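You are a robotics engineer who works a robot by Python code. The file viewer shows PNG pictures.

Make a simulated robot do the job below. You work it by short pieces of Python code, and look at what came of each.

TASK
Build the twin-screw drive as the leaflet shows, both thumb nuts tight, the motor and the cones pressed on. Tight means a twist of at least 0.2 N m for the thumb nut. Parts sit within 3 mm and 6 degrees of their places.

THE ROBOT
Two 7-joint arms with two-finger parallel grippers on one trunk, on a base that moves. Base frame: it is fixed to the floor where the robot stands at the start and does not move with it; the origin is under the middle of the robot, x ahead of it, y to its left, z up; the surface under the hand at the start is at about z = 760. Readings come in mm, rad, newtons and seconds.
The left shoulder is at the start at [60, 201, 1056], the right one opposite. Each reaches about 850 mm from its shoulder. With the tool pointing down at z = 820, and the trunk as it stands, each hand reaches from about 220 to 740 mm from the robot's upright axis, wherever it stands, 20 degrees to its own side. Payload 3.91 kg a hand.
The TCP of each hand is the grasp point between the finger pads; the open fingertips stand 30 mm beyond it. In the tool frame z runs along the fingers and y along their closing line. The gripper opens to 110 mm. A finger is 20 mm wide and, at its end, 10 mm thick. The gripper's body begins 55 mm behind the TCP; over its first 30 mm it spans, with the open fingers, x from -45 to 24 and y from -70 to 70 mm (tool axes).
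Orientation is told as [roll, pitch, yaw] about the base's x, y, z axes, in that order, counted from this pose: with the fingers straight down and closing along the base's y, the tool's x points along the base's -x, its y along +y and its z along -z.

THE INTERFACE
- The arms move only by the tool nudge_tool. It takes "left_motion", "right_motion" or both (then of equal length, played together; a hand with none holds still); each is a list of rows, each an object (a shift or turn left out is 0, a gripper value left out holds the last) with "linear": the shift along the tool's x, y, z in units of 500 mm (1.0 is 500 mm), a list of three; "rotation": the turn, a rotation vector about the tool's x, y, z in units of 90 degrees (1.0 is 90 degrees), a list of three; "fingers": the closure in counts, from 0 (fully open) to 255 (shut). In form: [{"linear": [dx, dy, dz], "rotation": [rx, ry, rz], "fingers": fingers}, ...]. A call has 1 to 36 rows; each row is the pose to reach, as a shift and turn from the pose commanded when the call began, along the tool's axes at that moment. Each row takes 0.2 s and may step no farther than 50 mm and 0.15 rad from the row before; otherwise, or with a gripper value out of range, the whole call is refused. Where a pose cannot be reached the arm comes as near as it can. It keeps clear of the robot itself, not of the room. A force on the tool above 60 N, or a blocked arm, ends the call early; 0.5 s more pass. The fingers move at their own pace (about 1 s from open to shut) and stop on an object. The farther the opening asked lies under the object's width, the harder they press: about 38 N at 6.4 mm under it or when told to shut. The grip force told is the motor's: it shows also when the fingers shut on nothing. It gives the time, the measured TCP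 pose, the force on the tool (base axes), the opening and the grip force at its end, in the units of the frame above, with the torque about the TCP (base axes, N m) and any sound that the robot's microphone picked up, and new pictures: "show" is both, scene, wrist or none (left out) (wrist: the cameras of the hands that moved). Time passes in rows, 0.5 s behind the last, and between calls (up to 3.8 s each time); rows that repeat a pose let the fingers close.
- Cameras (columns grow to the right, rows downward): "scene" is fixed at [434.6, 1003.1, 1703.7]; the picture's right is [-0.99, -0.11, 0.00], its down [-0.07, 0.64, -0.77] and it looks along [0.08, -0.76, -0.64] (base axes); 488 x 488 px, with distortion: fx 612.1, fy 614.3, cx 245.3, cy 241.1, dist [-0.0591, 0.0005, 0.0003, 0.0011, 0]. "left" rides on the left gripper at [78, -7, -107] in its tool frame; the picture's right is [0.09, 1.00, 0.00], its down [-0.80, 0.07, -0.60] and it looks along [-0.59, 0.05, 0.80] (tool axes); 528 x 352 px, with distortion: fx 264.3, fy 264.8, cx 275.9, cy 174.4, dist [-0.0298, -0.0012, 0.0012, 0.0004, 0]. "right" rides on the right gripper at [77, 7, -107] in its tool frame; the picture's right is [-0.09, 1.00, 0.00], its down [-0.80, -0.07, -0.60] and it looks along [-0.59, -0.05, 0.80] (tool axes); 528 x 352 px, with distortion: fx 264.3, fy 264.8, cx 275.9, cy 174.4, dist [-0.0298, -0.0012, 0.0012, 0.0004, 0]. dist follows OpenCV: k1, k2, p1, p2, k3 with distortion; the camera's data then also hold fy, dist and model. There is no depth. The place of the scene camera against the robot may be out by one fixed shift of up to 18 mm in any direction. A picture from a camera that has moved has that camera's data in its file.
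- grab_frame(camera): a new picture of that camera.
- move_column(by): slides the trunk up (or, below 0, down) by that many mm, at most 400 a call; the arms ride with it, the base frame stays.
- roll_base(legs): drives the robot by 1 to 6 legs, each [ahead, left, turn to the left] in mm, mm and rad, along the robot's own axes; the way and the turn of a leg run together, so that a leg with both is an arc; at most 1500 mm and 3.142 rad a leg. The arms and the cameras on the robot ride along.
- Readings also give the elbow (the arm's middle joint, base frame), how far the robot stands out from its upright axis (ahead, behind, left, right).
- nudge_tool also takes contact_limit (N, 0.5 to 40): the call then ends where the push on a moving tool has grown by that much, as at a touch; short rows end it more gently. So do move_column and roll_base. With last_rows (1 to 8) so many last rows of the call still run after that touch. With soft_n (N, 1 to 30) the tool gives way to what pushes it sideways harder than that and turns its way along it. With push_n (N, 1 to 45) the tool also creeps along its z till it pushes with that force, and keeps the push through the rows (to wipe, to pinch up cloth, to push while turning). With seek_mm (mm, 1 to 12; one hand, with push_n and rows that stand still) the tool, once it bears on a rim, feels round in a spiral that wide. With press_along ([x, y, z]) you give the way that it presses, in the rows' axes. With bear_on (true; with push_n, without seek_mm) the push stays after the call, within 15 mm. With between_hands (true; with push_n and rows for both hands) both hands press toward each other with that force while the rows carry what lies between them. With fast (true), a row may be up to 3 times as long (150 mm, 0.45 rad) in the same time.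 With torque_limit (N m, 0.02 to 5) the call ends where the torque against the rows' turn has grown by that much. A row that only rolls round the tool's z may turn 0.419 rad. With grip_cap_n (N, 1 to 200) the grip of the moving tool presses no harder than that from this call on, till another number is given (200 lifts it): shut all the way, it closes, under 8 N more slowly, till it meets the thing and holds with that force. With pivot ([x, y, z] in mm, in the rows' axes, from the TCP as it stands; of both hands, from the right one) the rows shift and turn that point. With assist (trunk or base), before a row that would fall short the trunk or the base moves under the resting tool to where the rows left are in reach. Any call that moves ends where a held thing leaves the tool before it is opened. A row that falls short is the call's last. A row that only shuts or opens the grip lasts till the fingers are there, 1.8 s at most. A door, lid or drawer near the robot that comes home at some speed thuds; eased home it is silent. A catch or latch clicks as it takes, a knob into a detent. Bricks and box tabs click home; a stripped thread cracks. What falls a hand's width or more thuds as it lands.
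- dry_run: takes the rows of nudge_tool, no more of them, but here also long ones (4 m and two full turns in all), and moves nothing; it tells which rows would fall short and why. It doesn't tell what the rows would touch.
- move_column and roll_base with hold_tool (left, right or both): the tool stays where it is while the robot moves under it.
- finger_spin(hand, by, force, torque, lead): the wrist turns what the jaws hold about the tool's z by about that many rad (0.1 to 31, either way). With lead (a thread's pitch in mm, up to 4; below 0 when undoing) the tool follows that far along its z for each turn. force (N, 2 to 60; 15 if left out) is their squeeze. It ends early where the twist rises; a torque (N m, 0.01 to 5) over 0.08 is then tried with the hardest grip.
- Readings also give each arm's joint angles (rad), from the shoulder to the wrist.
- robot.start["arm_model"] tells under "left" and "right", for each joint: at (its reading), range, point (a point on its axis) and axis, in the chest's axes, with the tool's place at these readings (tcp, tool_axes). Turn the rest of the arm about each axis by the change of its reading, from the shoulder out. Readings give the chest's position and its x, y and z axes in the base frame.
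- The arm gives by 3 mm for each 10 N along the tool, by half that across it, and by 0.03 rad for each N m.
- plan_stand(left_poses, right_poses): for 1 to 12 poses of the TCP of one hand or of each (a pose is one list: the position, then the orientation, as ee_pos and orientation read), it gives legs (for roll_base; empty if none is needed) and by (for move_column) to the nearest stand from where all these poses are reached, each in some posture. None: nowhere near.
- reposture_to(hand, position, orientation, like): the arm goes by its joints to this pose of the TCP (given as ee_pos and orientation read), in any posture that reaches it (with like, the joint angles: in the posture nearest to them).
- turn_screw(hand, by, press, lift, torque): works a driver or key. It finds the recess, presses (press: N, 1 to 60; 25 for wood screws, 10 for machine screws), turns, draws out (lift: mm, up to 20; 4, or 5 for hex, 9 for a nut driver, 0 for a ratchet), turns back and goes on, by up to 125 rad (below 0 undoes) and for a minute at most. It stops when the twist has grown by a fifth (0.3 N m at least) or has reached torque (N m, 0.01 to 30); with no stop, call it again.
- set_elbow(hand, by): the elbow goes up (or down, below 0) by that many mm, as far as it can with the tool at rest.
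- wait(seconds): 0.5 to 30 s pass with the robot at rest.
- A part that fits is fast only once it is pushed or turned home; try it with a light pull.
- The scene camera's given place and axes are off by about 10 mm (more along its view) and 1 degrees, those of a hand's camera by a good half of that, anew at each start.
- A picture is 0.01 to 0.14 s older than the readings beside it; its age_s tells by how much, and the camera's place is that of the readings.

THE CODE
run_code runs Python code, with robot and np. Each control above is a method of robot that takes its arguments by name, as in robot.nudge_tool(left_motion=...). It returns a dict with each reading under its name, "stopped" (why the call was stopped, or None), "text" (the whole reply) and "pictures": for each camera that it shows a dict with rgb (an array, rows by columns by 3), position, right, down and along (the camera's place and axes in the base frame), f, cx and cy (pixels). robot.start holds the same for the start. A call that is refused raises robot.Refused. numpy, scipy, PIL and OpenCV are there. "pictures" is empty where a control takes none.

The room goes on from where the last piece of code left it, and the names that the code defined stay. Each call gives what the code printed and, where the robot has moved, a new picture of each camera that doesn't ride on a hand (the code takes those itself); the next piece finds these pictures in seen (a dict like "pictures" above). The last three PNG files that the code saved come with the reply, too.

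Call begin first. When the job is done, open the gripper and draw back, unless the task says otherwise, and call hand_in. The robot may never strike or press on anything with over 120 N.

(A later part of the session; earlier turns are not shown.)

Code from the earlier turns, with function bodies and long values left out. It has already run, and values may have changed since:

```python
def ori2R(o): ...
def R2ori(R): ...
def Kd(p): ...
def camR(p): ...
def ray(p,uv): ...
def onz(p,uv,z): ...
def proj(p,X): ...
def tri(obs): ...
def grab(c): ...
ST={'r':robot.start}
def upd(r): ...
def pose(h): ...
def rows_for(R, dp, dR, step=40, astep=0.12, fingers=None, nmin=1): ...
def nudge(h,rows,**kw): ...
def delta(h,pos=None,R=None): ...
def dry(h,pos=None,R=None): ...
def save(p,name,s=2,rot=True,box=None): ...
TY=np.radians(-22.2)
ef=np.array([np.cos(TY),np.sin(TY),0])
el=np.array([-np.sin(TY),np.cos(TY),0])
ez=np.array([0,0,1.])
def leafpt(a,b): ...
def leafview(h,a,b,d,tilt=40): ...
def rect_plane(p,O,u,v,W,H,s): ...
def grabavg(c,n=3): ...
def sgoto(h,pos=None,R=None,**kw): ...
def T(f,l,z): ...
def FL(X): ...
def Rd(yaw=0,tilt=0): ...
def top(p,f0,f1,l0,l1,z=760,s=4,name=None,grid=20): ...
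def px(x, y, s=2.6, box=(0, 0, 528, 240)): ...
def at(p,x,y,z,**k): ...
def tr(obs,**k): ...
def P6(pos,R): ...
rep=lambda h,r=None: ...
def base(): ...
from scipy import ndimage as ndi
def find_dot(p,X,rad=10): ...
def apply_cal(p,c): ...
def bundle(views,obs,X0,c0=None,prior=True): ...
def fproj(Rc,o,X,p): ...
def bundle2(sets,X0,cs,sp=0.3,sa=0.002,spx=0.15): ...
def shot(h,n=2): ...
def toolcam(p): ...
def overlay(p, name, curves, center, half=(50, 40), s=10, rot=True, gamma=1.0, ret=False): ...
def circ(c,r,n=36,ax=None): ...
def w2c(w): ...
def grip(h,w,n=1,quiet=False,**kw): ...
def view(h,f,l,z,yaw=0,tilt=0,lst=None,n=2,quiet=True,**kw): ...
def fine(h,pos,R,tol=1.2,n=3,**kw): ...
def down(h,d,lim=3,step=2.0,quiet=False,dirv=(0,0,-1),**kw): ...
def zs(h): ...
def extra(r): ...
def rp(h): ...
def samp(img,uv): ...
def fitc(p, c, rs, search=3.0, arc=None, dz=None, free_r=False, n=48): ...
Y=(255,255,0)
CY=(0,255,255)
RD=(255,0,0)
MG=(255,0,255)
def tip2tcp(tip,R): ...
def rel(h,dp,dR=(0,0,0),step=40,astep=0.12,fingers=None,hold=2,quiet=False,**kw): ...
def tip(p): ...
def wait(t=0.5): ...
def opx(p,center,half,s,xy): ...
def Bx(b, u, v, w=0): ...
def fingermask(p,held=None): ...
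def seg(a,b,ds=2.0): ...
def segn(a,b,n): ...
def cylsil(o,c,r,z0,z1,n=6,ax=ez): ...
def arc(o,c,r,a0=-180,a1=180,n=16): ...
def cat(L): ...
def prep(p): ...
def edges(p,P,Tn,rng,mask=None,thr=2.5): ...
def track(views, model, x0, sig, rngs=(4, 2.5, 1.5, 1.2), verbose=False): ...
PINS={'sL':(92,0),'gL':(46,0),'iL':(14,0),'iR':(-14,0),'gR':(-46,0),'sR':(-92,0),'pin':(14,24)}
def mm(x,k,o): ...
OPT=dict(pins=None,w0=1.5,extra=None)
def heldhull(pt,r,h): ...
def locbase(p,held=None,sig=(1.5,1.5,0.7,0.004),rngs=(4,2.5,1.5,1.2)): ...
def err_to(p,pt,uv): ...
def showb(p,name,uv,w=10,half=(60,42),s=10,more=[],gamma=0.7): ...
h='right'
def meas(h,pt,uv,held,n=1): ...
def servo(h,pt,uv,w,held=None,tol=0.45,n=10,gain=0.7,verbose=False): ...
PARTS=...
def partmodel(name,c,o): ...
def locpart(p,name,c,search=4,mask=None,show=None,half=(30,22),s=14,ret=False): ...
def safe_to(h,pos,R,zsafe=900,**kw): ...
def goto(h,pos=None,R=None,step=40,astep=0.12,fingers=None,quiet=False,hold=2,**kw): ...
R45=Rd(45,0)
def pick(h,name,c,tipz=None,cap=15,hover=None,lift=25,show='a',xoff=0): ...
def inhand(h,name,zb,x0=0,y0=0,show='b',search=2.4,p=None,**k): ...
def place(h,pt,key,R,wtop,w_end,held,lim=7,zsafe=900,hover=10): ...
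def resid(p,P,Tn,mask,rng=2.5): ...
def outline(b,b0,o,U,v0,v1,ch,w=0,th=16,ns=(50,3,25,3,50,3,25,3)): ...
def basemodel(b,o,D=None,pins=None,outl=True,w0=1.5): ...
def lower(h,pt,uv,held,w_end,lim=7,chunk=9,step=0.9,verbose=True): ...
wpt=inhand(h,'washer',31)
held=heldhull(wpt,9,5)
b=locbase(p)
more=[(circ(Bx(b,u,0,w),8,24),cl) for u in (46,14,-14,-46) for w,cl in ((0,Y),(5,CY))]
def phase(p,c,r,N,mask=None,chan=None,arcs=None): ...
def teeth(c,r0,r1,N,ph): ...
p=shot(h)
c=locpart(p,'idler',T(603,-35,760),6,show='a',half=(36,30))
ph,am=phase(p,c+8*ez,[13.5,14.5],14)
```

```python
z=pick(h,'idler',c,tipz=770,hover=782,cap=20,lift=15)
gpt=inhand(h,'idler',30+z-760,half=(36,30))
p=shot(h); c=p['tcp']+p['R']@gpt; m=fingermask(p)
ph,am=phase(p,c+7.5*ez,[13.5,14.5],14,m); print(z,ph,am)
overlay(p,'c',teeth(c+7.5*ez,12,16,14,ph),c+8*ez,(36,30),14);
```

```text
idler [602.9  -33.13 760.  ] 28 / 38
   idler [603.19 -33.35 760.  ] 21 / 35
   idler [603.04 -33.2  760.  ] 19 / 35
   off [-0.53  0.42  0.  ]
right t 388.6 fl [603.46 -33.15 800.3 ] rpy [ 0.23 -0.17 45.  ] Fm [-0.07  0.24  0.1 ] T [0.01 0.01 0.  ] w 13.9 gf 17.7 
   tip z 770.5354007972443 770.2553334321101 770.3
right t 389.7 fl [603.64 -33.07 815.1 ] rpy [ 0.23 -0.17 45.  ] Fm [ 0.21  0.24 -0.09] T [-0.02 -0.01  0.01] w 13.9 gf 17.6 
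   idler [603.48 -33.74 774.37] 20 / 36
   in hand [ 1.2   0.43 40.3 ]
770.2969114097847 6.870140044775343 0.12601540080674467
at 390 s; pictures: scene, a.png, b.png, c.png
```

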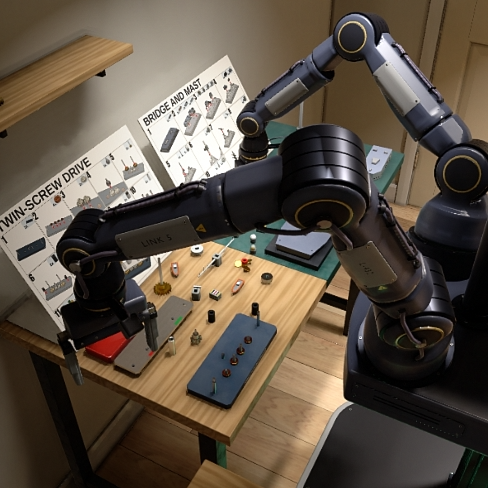

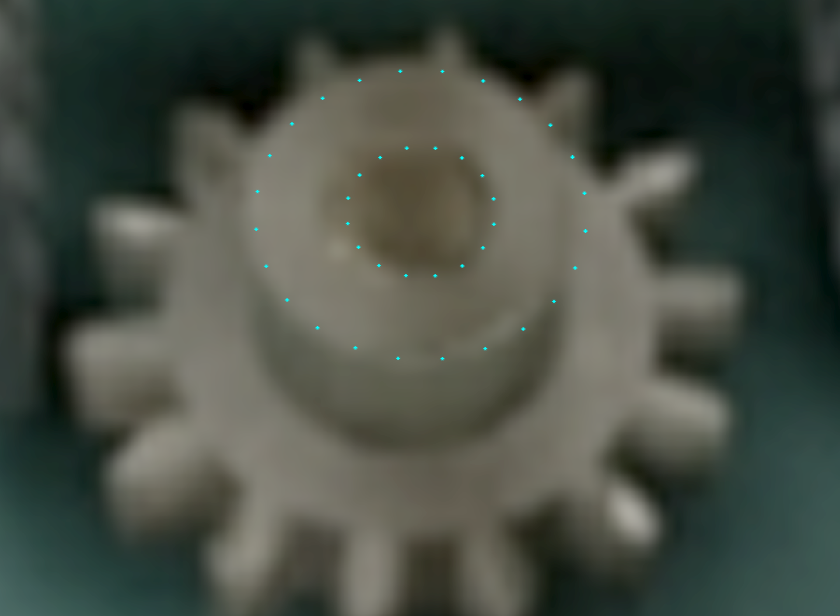

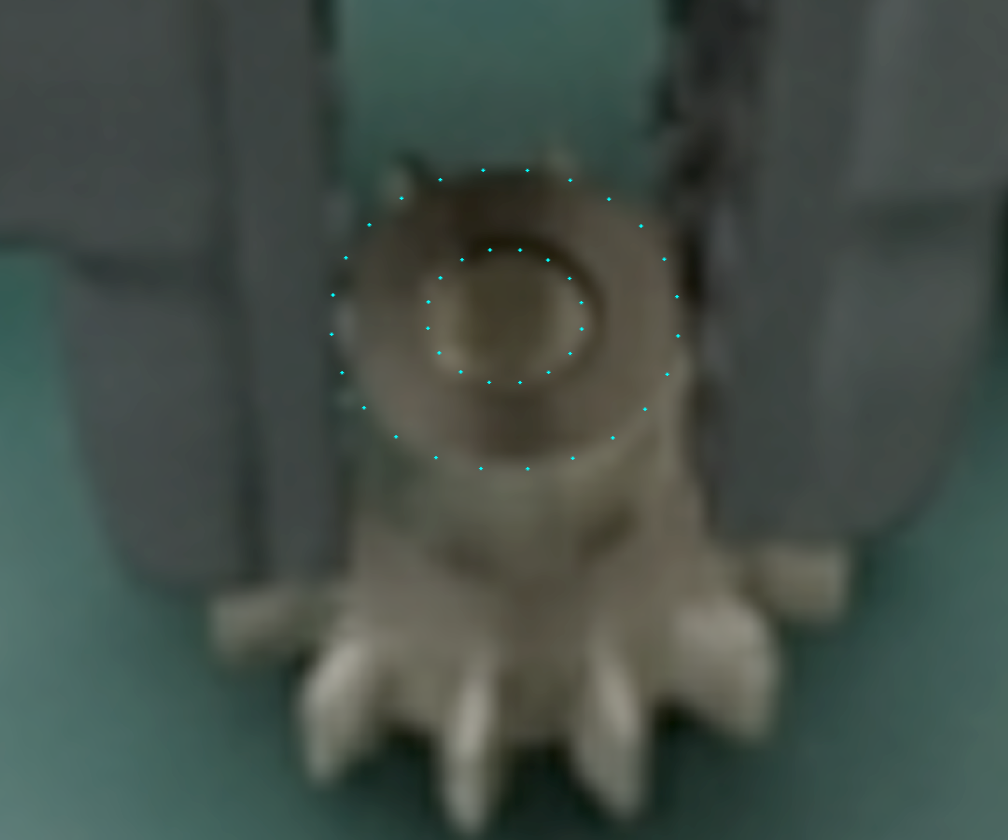

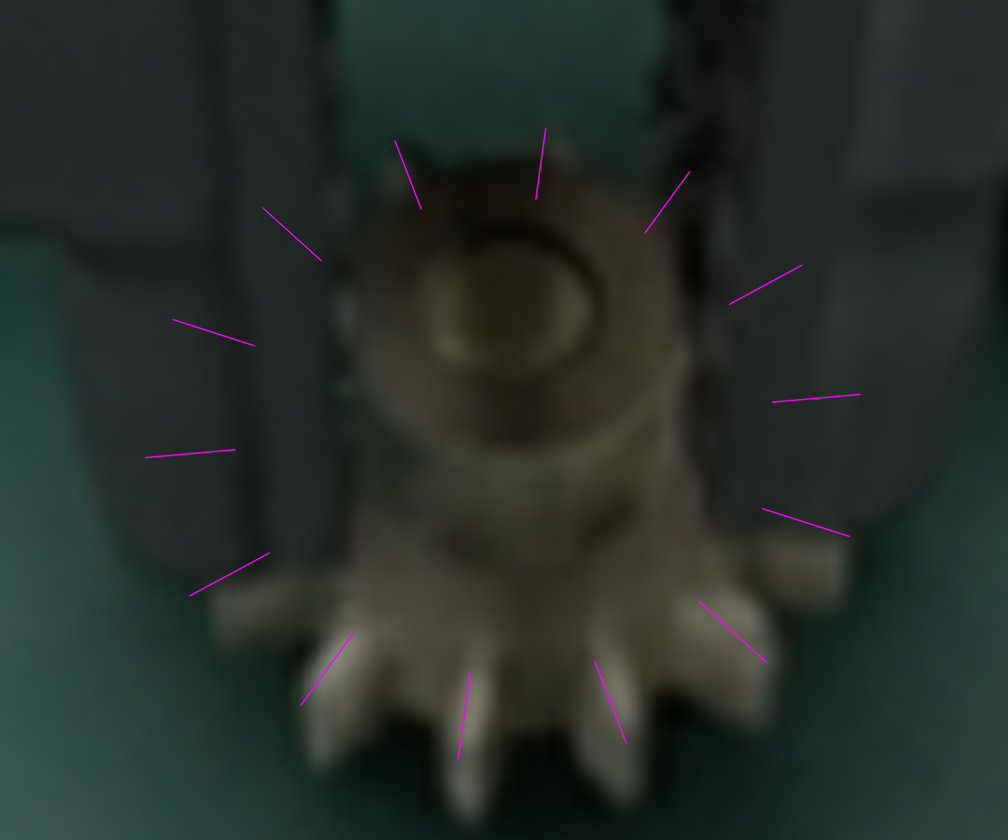

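```python
gpt=np.array([0.9,0.05,40.3]); held=heldhull(gpt,17,18)
rel(h,[0,0,60],step=15,quiet=True,hold=0)
RG=Rd(45,0)
cur,p=place(h,gpt,'iL',RG,23.1,5,held,zsafe=930)
showb(p,'a',PINS['iL'])
```

```text
servo 2 [0.41 0.15 0.01] base [405.6  421.8  774.32] 1.29 114 127
   at [-0.17 -0.18 16.07] F [-2.1  -2.26  0.4 ] 
   at [-0.26 -0.43  7.04] F [ 0.81 -1.72 -0.4 ] 
   at [-0.17 -0.3   7.01] F [ 0.24 -2.71 -0.3 ] STOP
at 405 s; pictures: scene, a.png
```

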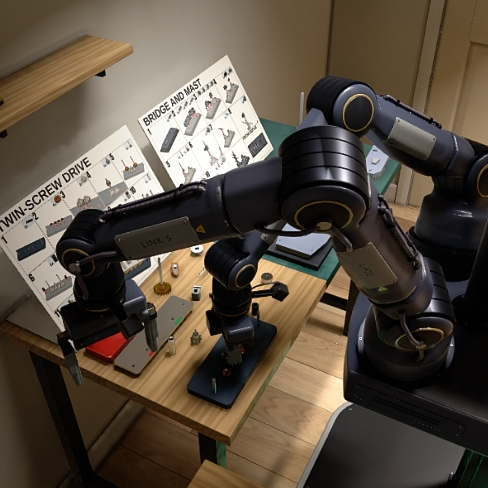

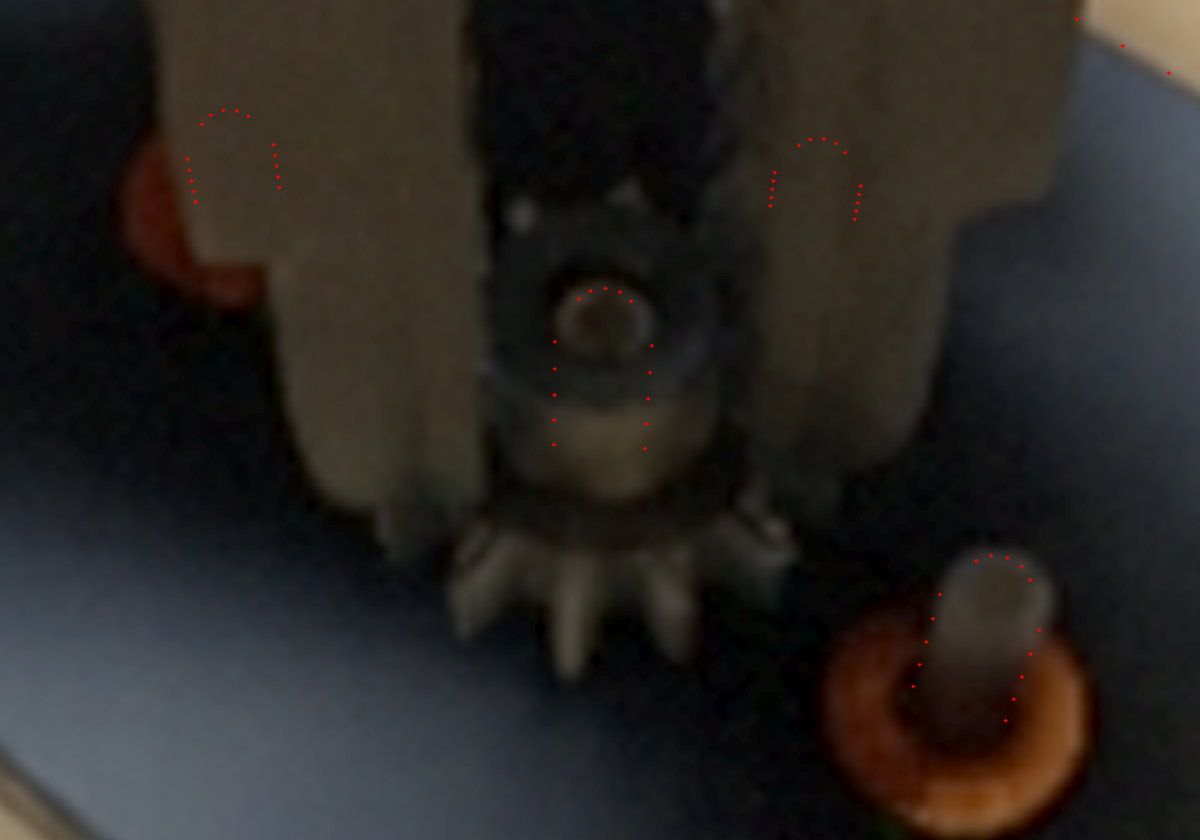

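```python
grip(h,22,quiet=True); rel(h,[0,0,55],step=8,quiet=True)
p=shot(h,3); b=locbase(p); c0=Bx(b,14,0,6)
ph1,am=phase(p,c0+6.5*ez,[13.5,14.5],14,fingermask(p)); print(b,ph1,am)
overlay(p,'a',teeth(c0+6.5*ez,12,16,14,ph1)+[(circ(c0+18*ez,7.2),CY),(circ(c0+18*ez,3.3),CY)],c0+8*ez,(45,32),13,gamma=0.7)
safe_to(h,T(602,-113,850),Rd(20,0),930,fingers=w2c(34))
p=shot(h); c=locpart(p,'idler',T(602,-113,760),6,show='b',half=(36,30))
ph,am=phase(p,c+7*ez,[13.5,14.5],14); print(ph,am); save(p,'c',2)
```

```text
[404.91 422.69 774.89   0.02] 7.089812641001847 0.5309541667917063
   idler [ 603.08 -111.89  760.  ] 34 / 37
5.151957489216552 0.628075773945004
at 415 s; pictures: scene, a.png, b.png, c.png
```

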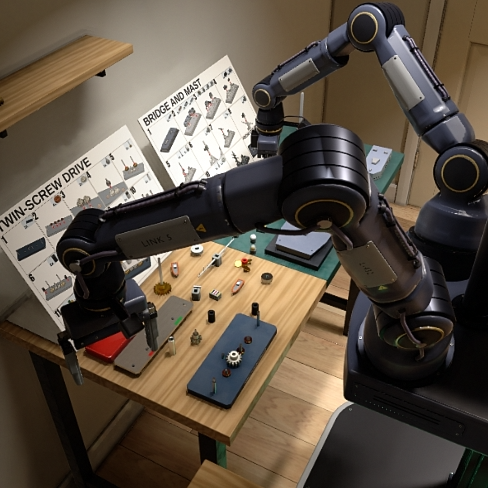

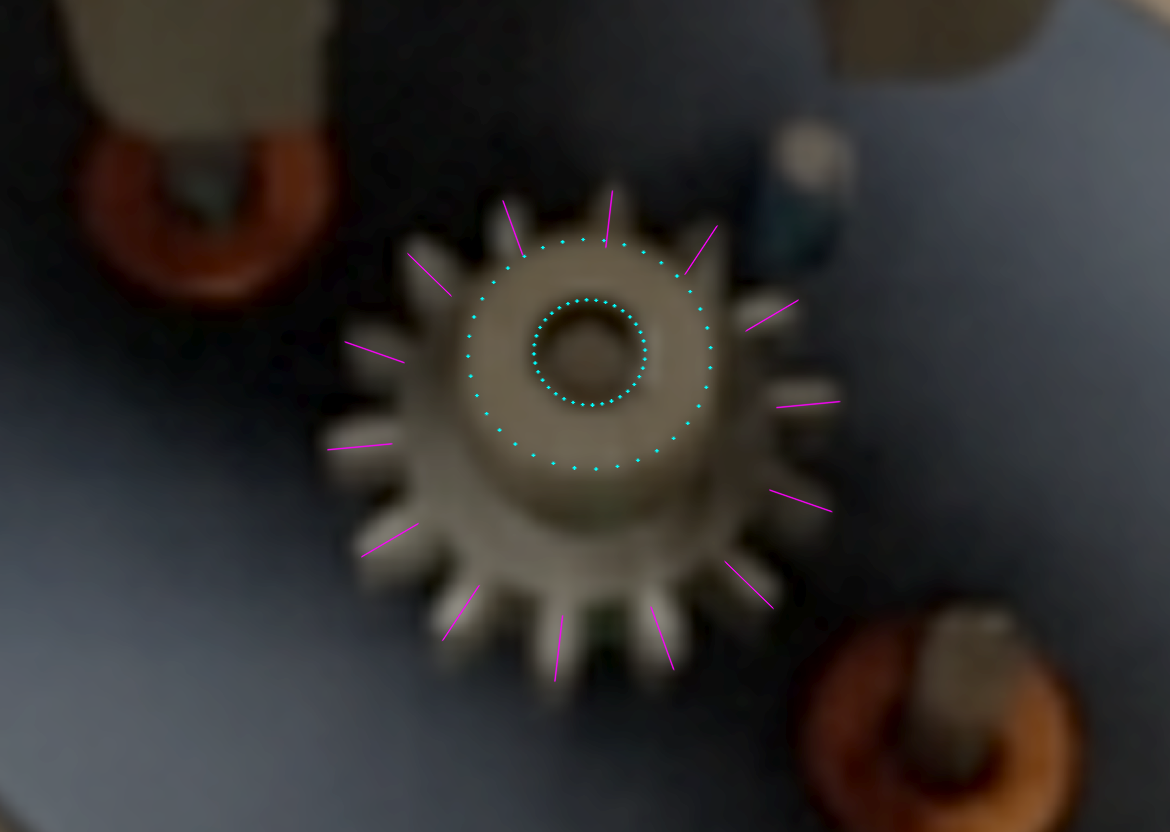

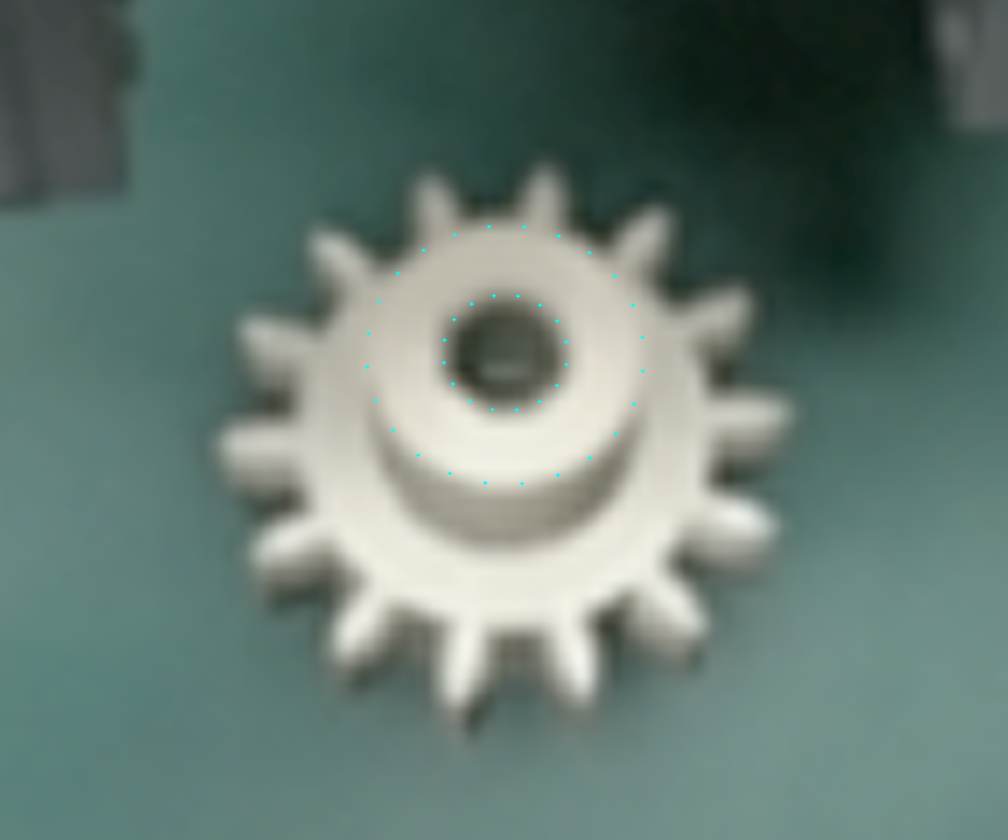

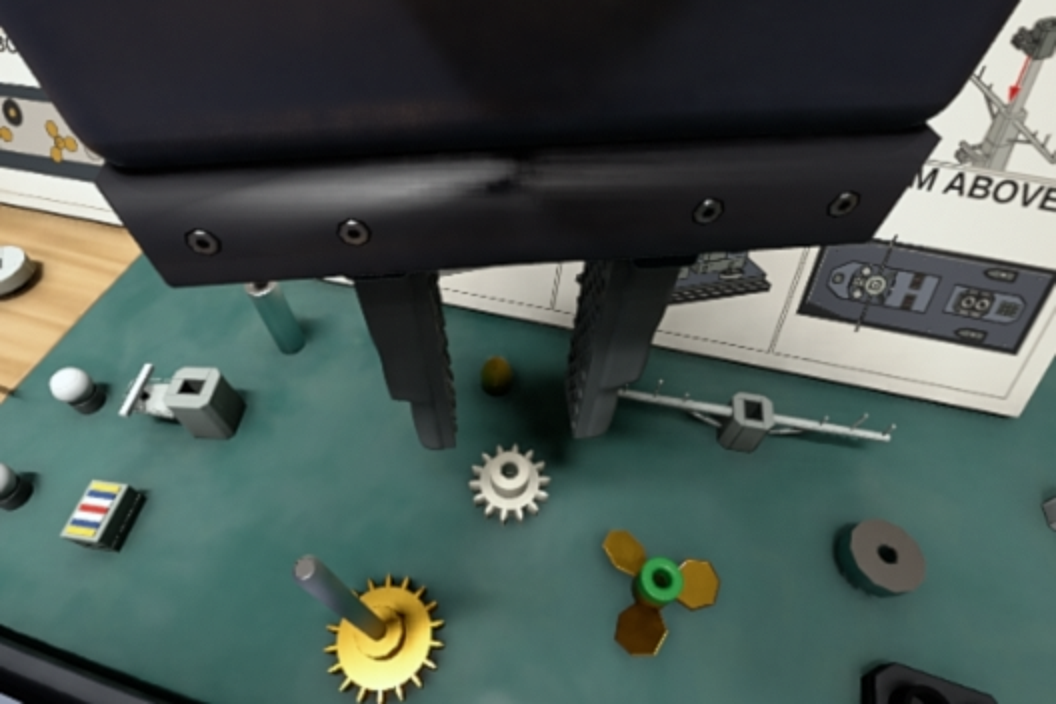

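```python
def yawof(R): return np.degrees(R2ori(R)[2]-TY)
def meshphase(ph1,N1,theta,N2):
    a1=(ph1-theta)/(360/N1); return (theta+180+(0.5-a1)*360/N2)%(360/N2)
def nearyaw(want,phtool,N,pref):
    pp=360/N; y=want-phtool; return y+np.round((pref-y)/pp)*pp
z=pick(h,'idler',c,tipz=770,hover=782,cap=20,lift=15)
gpt=inhand(h,'idler',30+z-760,half=(36,30))
p=shot(h); c=p['tcp']+p['R']@(gpt*[1,0,1]); m=fingermask(p)
ph,am=phase(p,c+6.5*ez,[13.5,14.5],14,m); print(z,ph,am)
overlay(p,'c',teeth(c+6.5*ez,12,16,14,ph),c+8*ez,(36,30),14)
pht=ph-yawof(p['R']); want=meshphase(ph1,14,-88.55,14); yw=nearyaw(want,pht,14,55); print(want,yw)
```

```text
idler [ 601.87 -112.06  760.  ] 28 / 40
   idler [ 602.04 -113.04  760.  ] 28 / 40
   idler [ 602.21 -111.94  760.  ] 25 / 40
   off [-0.    0.17  0.  ]
right t 421.5 fl [ 602.54 -112.69  799.9 ] rpy [ 0.11  0.06 19.79] Fm [-0.07  0.04  0.55] T [-0.    0.01 -0.01] w 14.4 gf 18.1 
   tip z 769.5087445396894 769.1621779110013 769.9
right t 422.6 fl [ 601.96 -111.52  814.7 ] rpy [ 0.11  0.06 19.79] Fm [-0.08 -0.15  0.  ] T [-0.01 -0.   -0.01] w 14.4 gf 18.1 
   idler [ 602.12 -111.9   775.39] 20 / 35
   in hand [-0.15  0.38 39.46]
769.4569741502302 4.5122748550380924 0.1417586653400582
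8.667330216141025 49.704201697806795
at 423 s; pictures: scene, a.png, b.png, c.png
```

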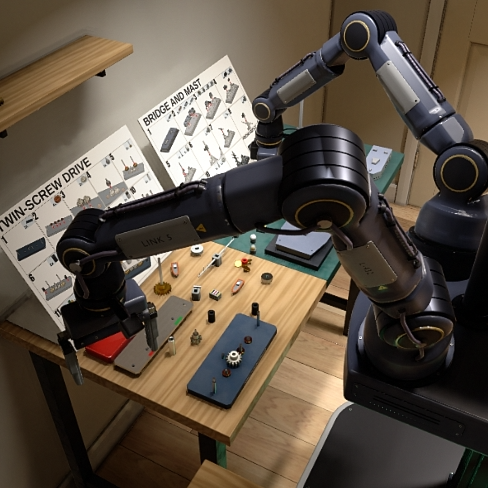

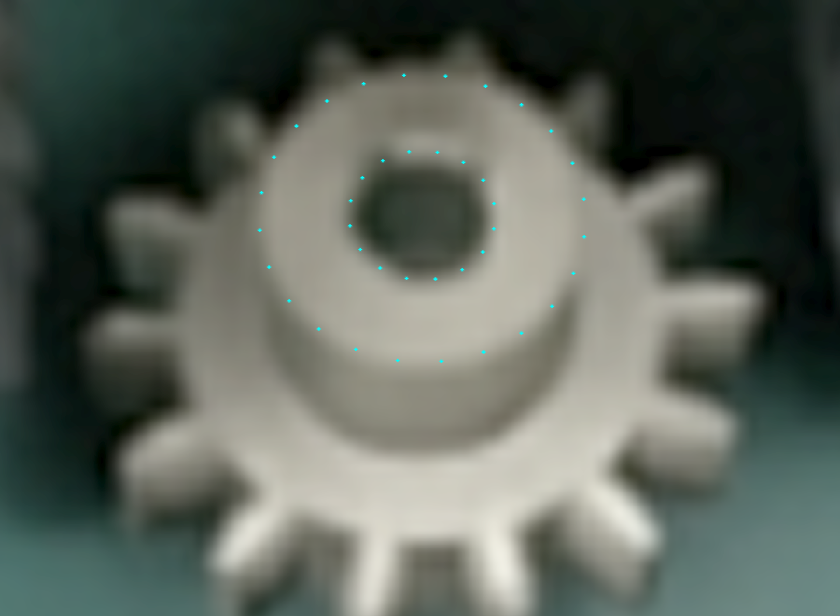

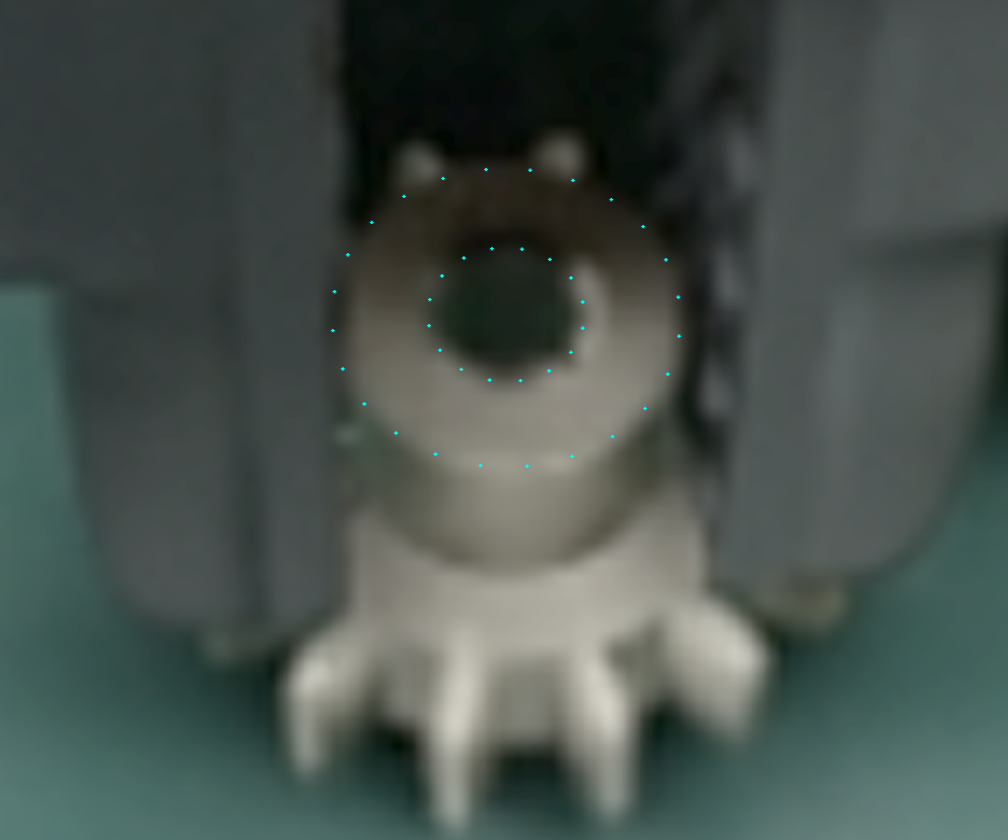

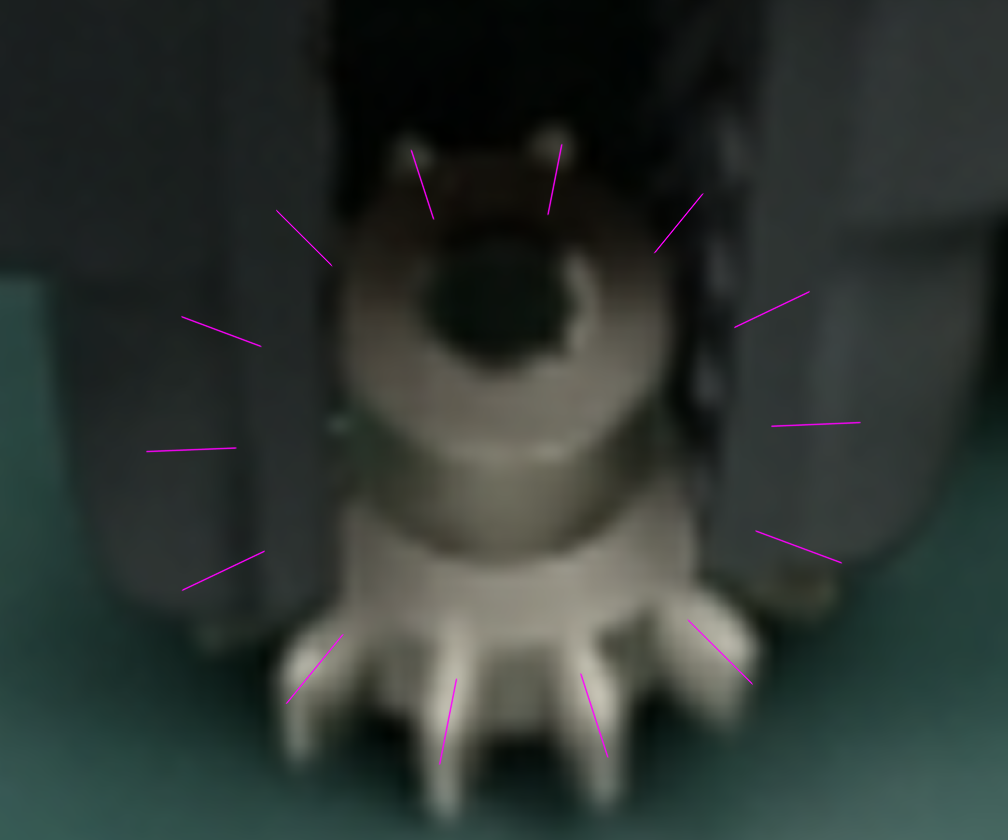

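```python
gpt=np.array([-0.45,0.1,39.5]); held=heldhull(gpt,17,18)
OPT['pins']=['sL','sR','gL','gR','iR','pin']; OPT['w0']=6
rel(h,[0,0,60],step=15,quiet=True,hold=0)
cur,p=place(h,gpt,'iR',Rd(yw,0),23.1,6,held,zsafe=935); rp(h)
showb(p,'a',PINS['iR'])
```

```text
servo 5 [-0.2   0.14  0.23] base [404.69 421.92 775.35] 1.51 89 99
   at [-0.02 -0.57 17.17] F [-1.79  1.75  1.1 ] 
   at [-0.14 -0.57  7.63] F [-1.72  1.03  0.4 ] 
   at [-0.08 -0.28  6.74] F [ 0.04 -0.63  0.8 ] STOP
right t 440.5 fl [405.31 407.66 821.6 ] rpy [-0.17 -0.06 49.76] F [ 0.04 -0.63  0.8 ] T [-0.01  0.04 -0.02] w 14.4 gf 18.3 stopped in row 6 (right hand): the force on the tool changed by as much as was asked; the commanded pose now lies on the row's line, as far along as the tool got
at 440 s; pictures: scene, a.png
```

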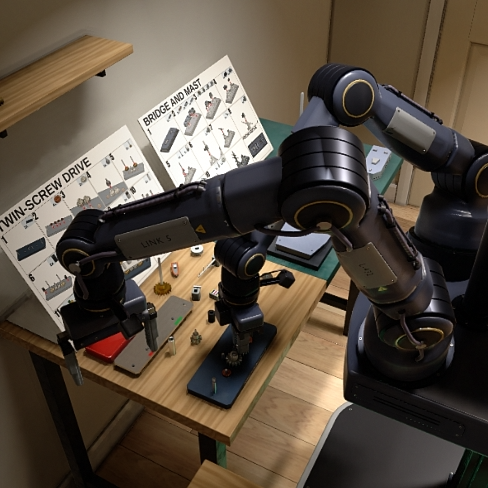

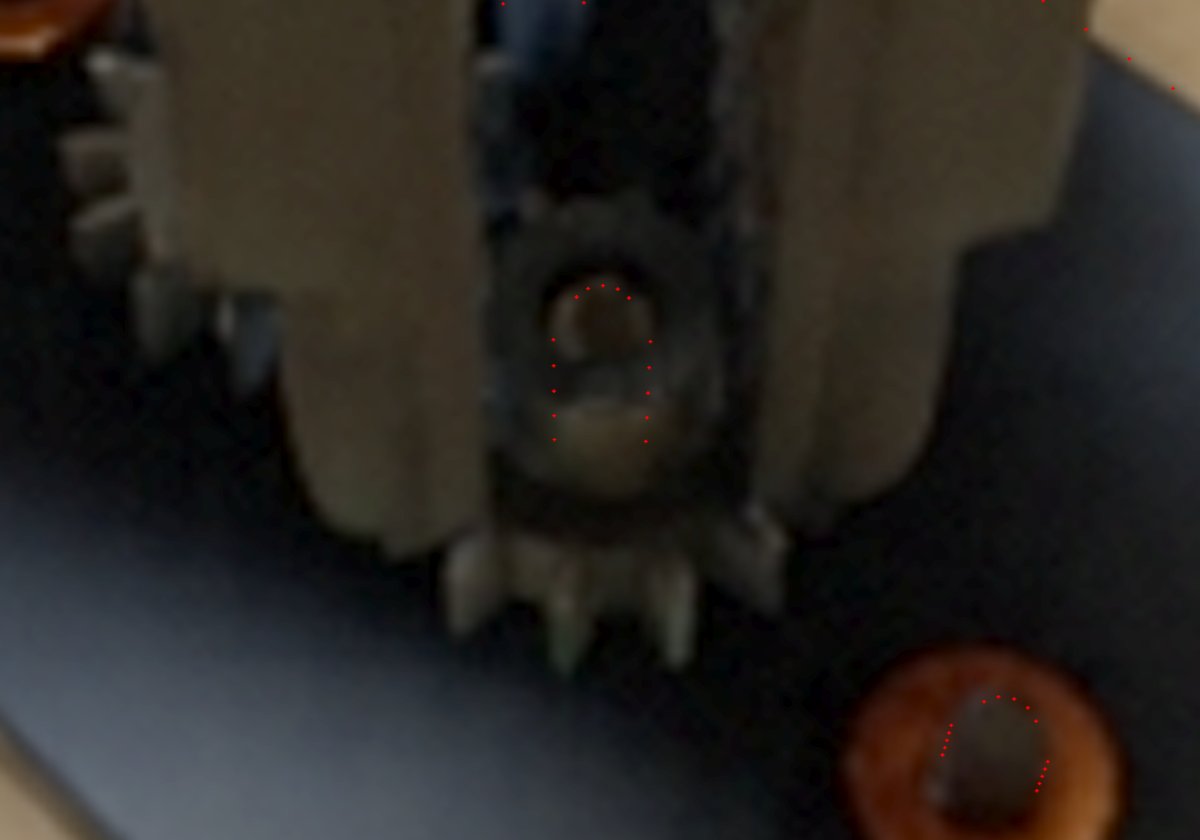

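```python
grip(h,22,quiet=True); rel(h,[0,0,70],step=8,quiet=True)
OPT['pins']=['sL','sR','gL','gR','pin']
def gearshow(p,b,lst,name,center=(0,0,10),half=(70,45),s=10):
    cur=[]; out={}
    for key,N,w,r in lst:
        c0=Bx(b,*PINS[key],w); ph,am=phase(p,c0,[r-2.5,r-1.5],N,fingermask(p)); out[key]=ph; print(key,round(ph,1),round(am,2)); cur+=teeth(c0,r-4,r,N,ph)
    overlay(p,name,cur,Bx(b,*center),half,s,gamma=0.7); return out
p=view(h,430,422,880,0,-8,n=3,fingers=w2c(70)); b=locbase(p); print(b)
PH=gearshow(p,b,[('iL',14,12.5,16),('iR',14,12.5,16)],'a')
q1=view(h,503,415,860,0,0,n=3); q2=view(h,490,410,850,30,30,n=3)
for q,n in ((q1,'b'),(q2,'c')): overlay(q,n,[],T(503,415,775),(36,30),14,gamma=0.8)
```

```text
[404.36 422.3  774.7    0.02]
iL 6.8 0.56
iR 10.1 0.49
at 449 s; pictures: scene, a.png, b.png, c.png
```

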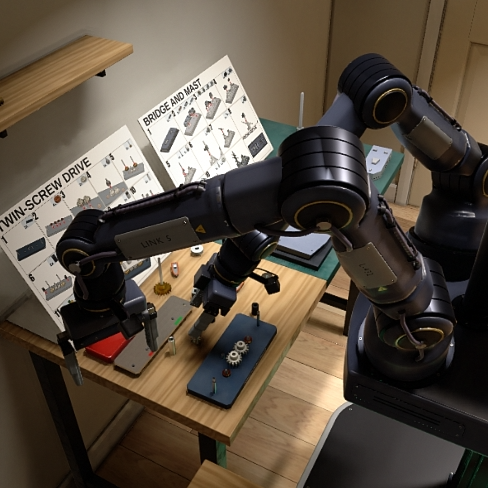

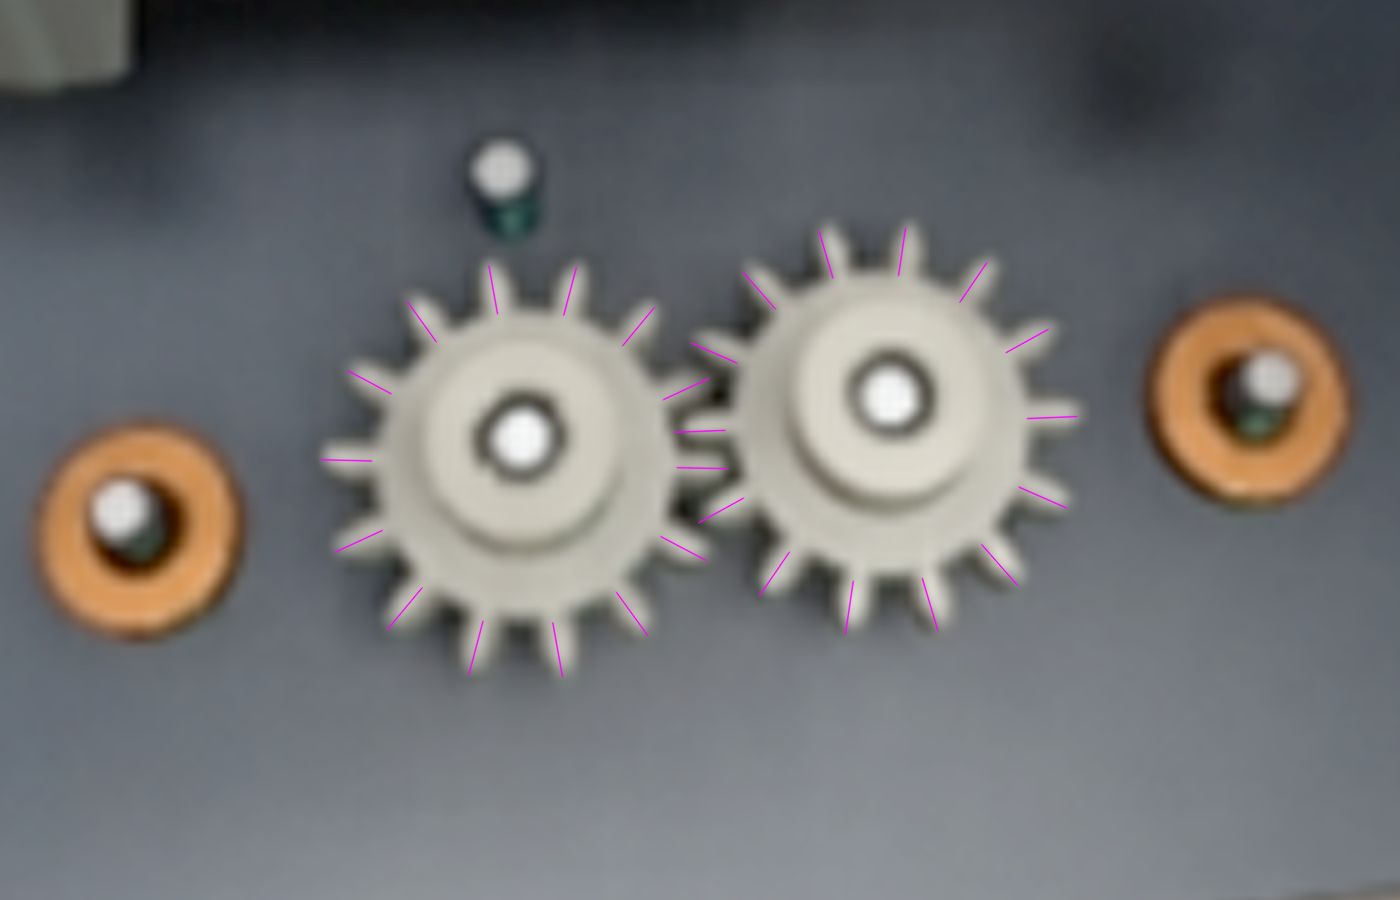

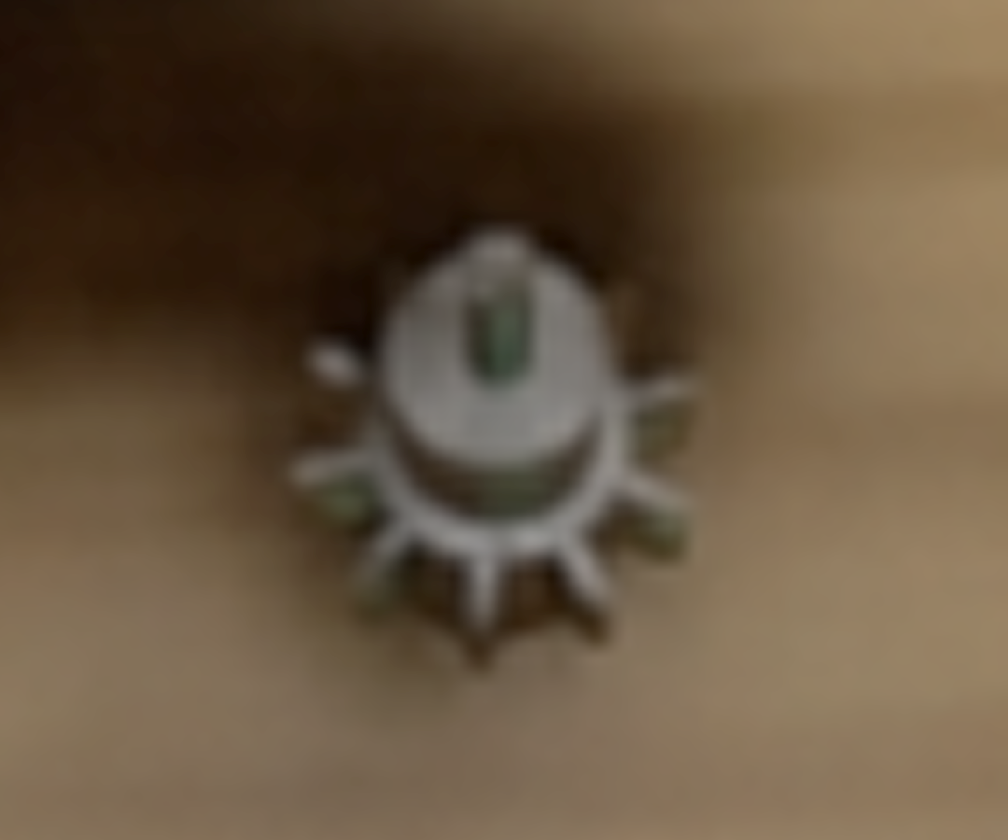

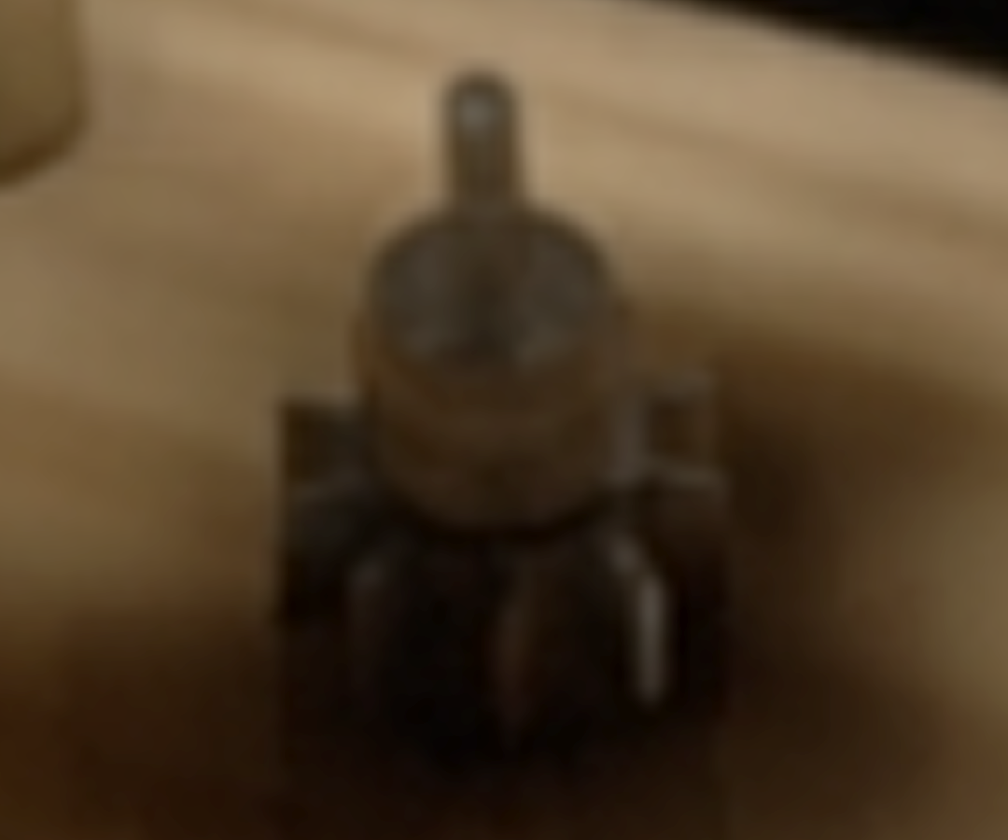

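```python
def tri2(qs,center,half,s,pts):
    X,e=tri([(q,opx(q,center,half,s,u)) for q,u in zip(qs,pts)]); return FL(X),round(float(np.abs(e).max()),1)
for nm,u in dict(hub=[(497,352),(490,290)],top=[(498,252),(480,92)],gear=[(496,432),(497,440)]).items(): print(nm,tri2([q1,q2],T(503,415,775),(36,30),14,u))
PARTS['pinion']=dict(arcs=[(6.5,23,-180,180,24),(1.6,36,-80,80,5)],cyl=[(2,25,34,5)],h=30,r=12)
c=locpart(q1,'pinion',T(503,415,760),5)
for q,n in ((q1,'b'),(q2,'c')):
    overlay(q,n,[(circ(c+23*ez,6.5),CY),(circ(c+36*ez,1.6,24),CY),(circ(c+13*ez,12),Y),(circ(c+13*ez,6.5),MG),(circ(c,12),RD)],T(503,415,775),(36,30),14,gamma=0.6)
```

```text
hub (array([503.66, 415.53, 782.62]), 0.3)
top (array([504.05, 415.62, 794.33]), 0.4)
gear (array([502.92, 415.43, 773.6 ]), 0.0)
   pinion [503.63 415.4  760.  ] 22 / 38
at 449 s; pictures: b.png, c.png
```

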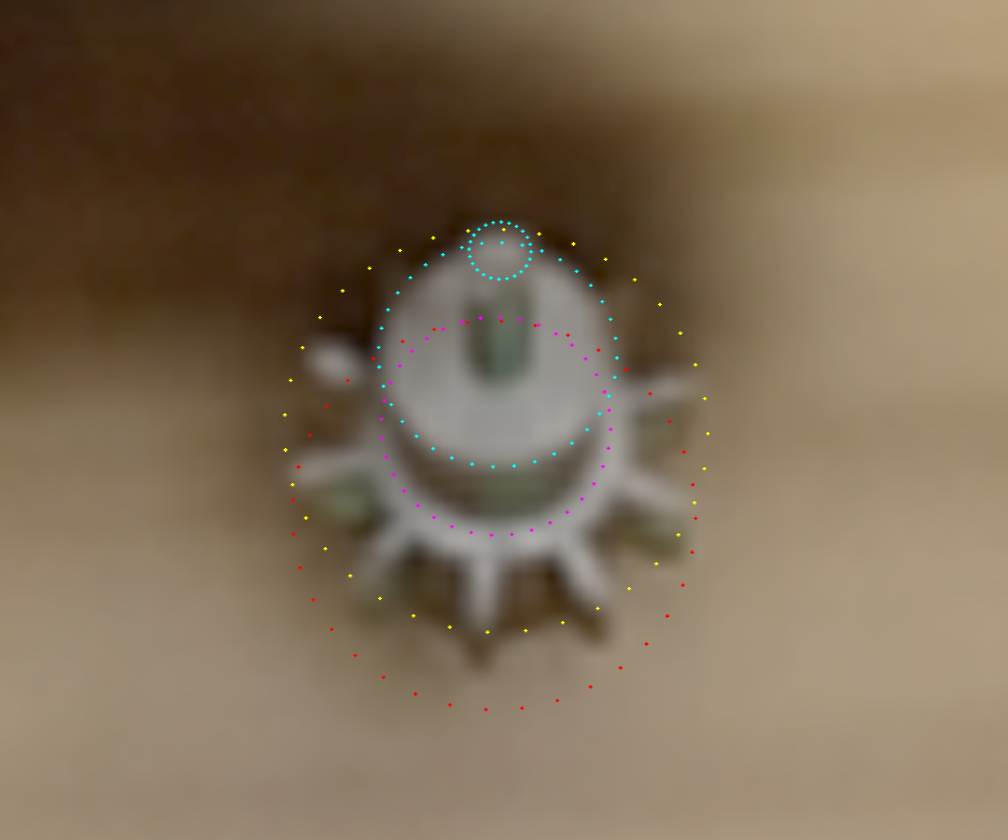

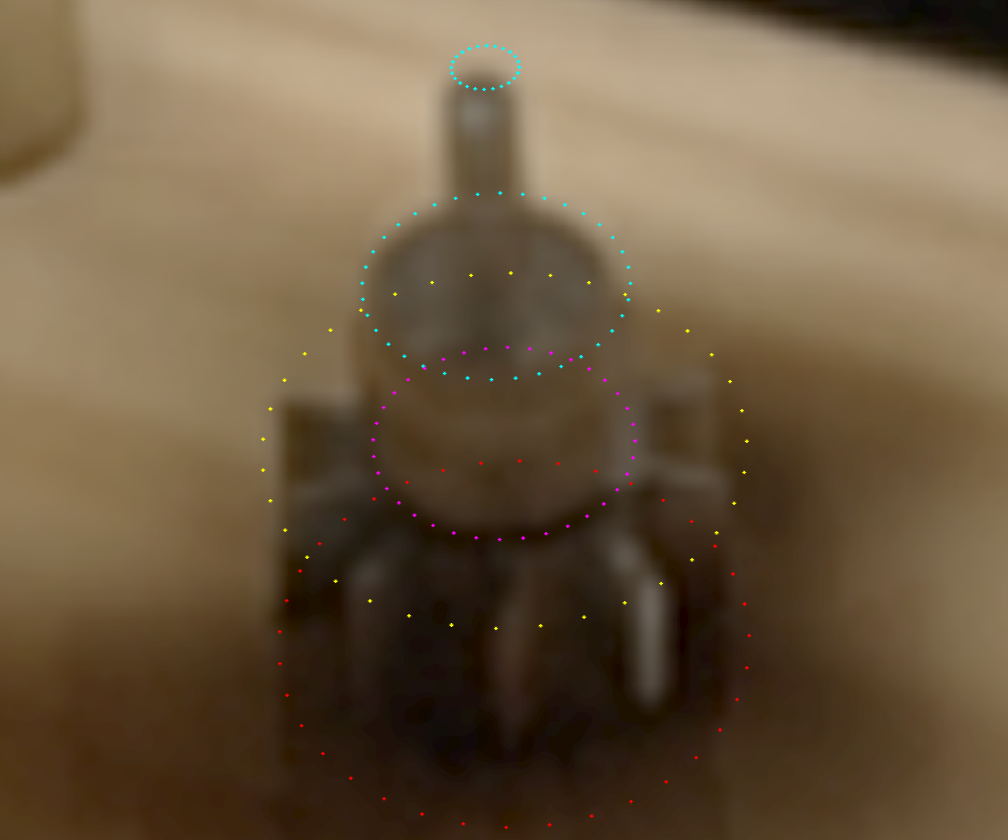

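```python
PARTS['pinion']=dict(arcs=[(6.2,23,-180,180,24),(1.3,35,-80,80,5),(6.2,14,120,240,6)],cyl=[(1.7,26,33,5)],h=30,r=12)
php,am=phase(q1,c+14*ez,[9.3,10.3],10); print(php,am)
want=meshphase(PH['iL'],14,1.45,10); print(want, nearyaw(want,php,10,0))
safe_to(h,T(503.6,415.4,850),Rd(0,0),860,fingers=w2c(30))
z=pick(h,'pinion',c,tipz=776,hover=790,cap=20,lift=15)
ppt=inhand(h,'pinion',30+z-760,half=(36,30))
p=shot(h); c=p['tcp']+p['R']@(ppt*[1,0,1]); m=fingermask(p)
ph,am=phase(p,c+14*ez,[9.3,10.3],10,m); print(z,ph,am)
overlay(p,'c',teeth(c+14*ez,8,12,10,php)+teeth(c+6*ez,11,12,10,php),c+14*ez,(36,30),14,gamma=0.6);
```

```text
26.98365865044782 0.3455888420872592
11.903107214372653 -15.080551436075165
   pinion [502.15 415.03 760.  ] 26 / 40
   pinion [503.17 415.21 760.  ] 28 / 32
   off [0.51 0.16 0.  ]
right t 458.2 fl [502.06 413.56 807.1 ] rpy [ 0.23 -0.34  0.08] Fm [-0.07 -0.09  0.16] T [-0.01 -0.   -0.01] w 10.6 gf 18.9 
   tip z 776.3713495264814 777.7809144948707 777.1
right t 459.3 fl [501.8  413.66 821.9 ] rpy [ 0.34 -0.34  0.08] Fm [ 0.03 -0.03 -0.31] T [0.01 0.   0.02] w 10.6 gf 18.4 
   pinion [502.47 414.44 774.9 ] 21 / 36
   in hand [-0.87 -0.16 47.02]
777.0174213404507 0.6773706231735113 0.04790326144342797
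at 459 s; pictures: scene, a.png, b.png, c.png
```

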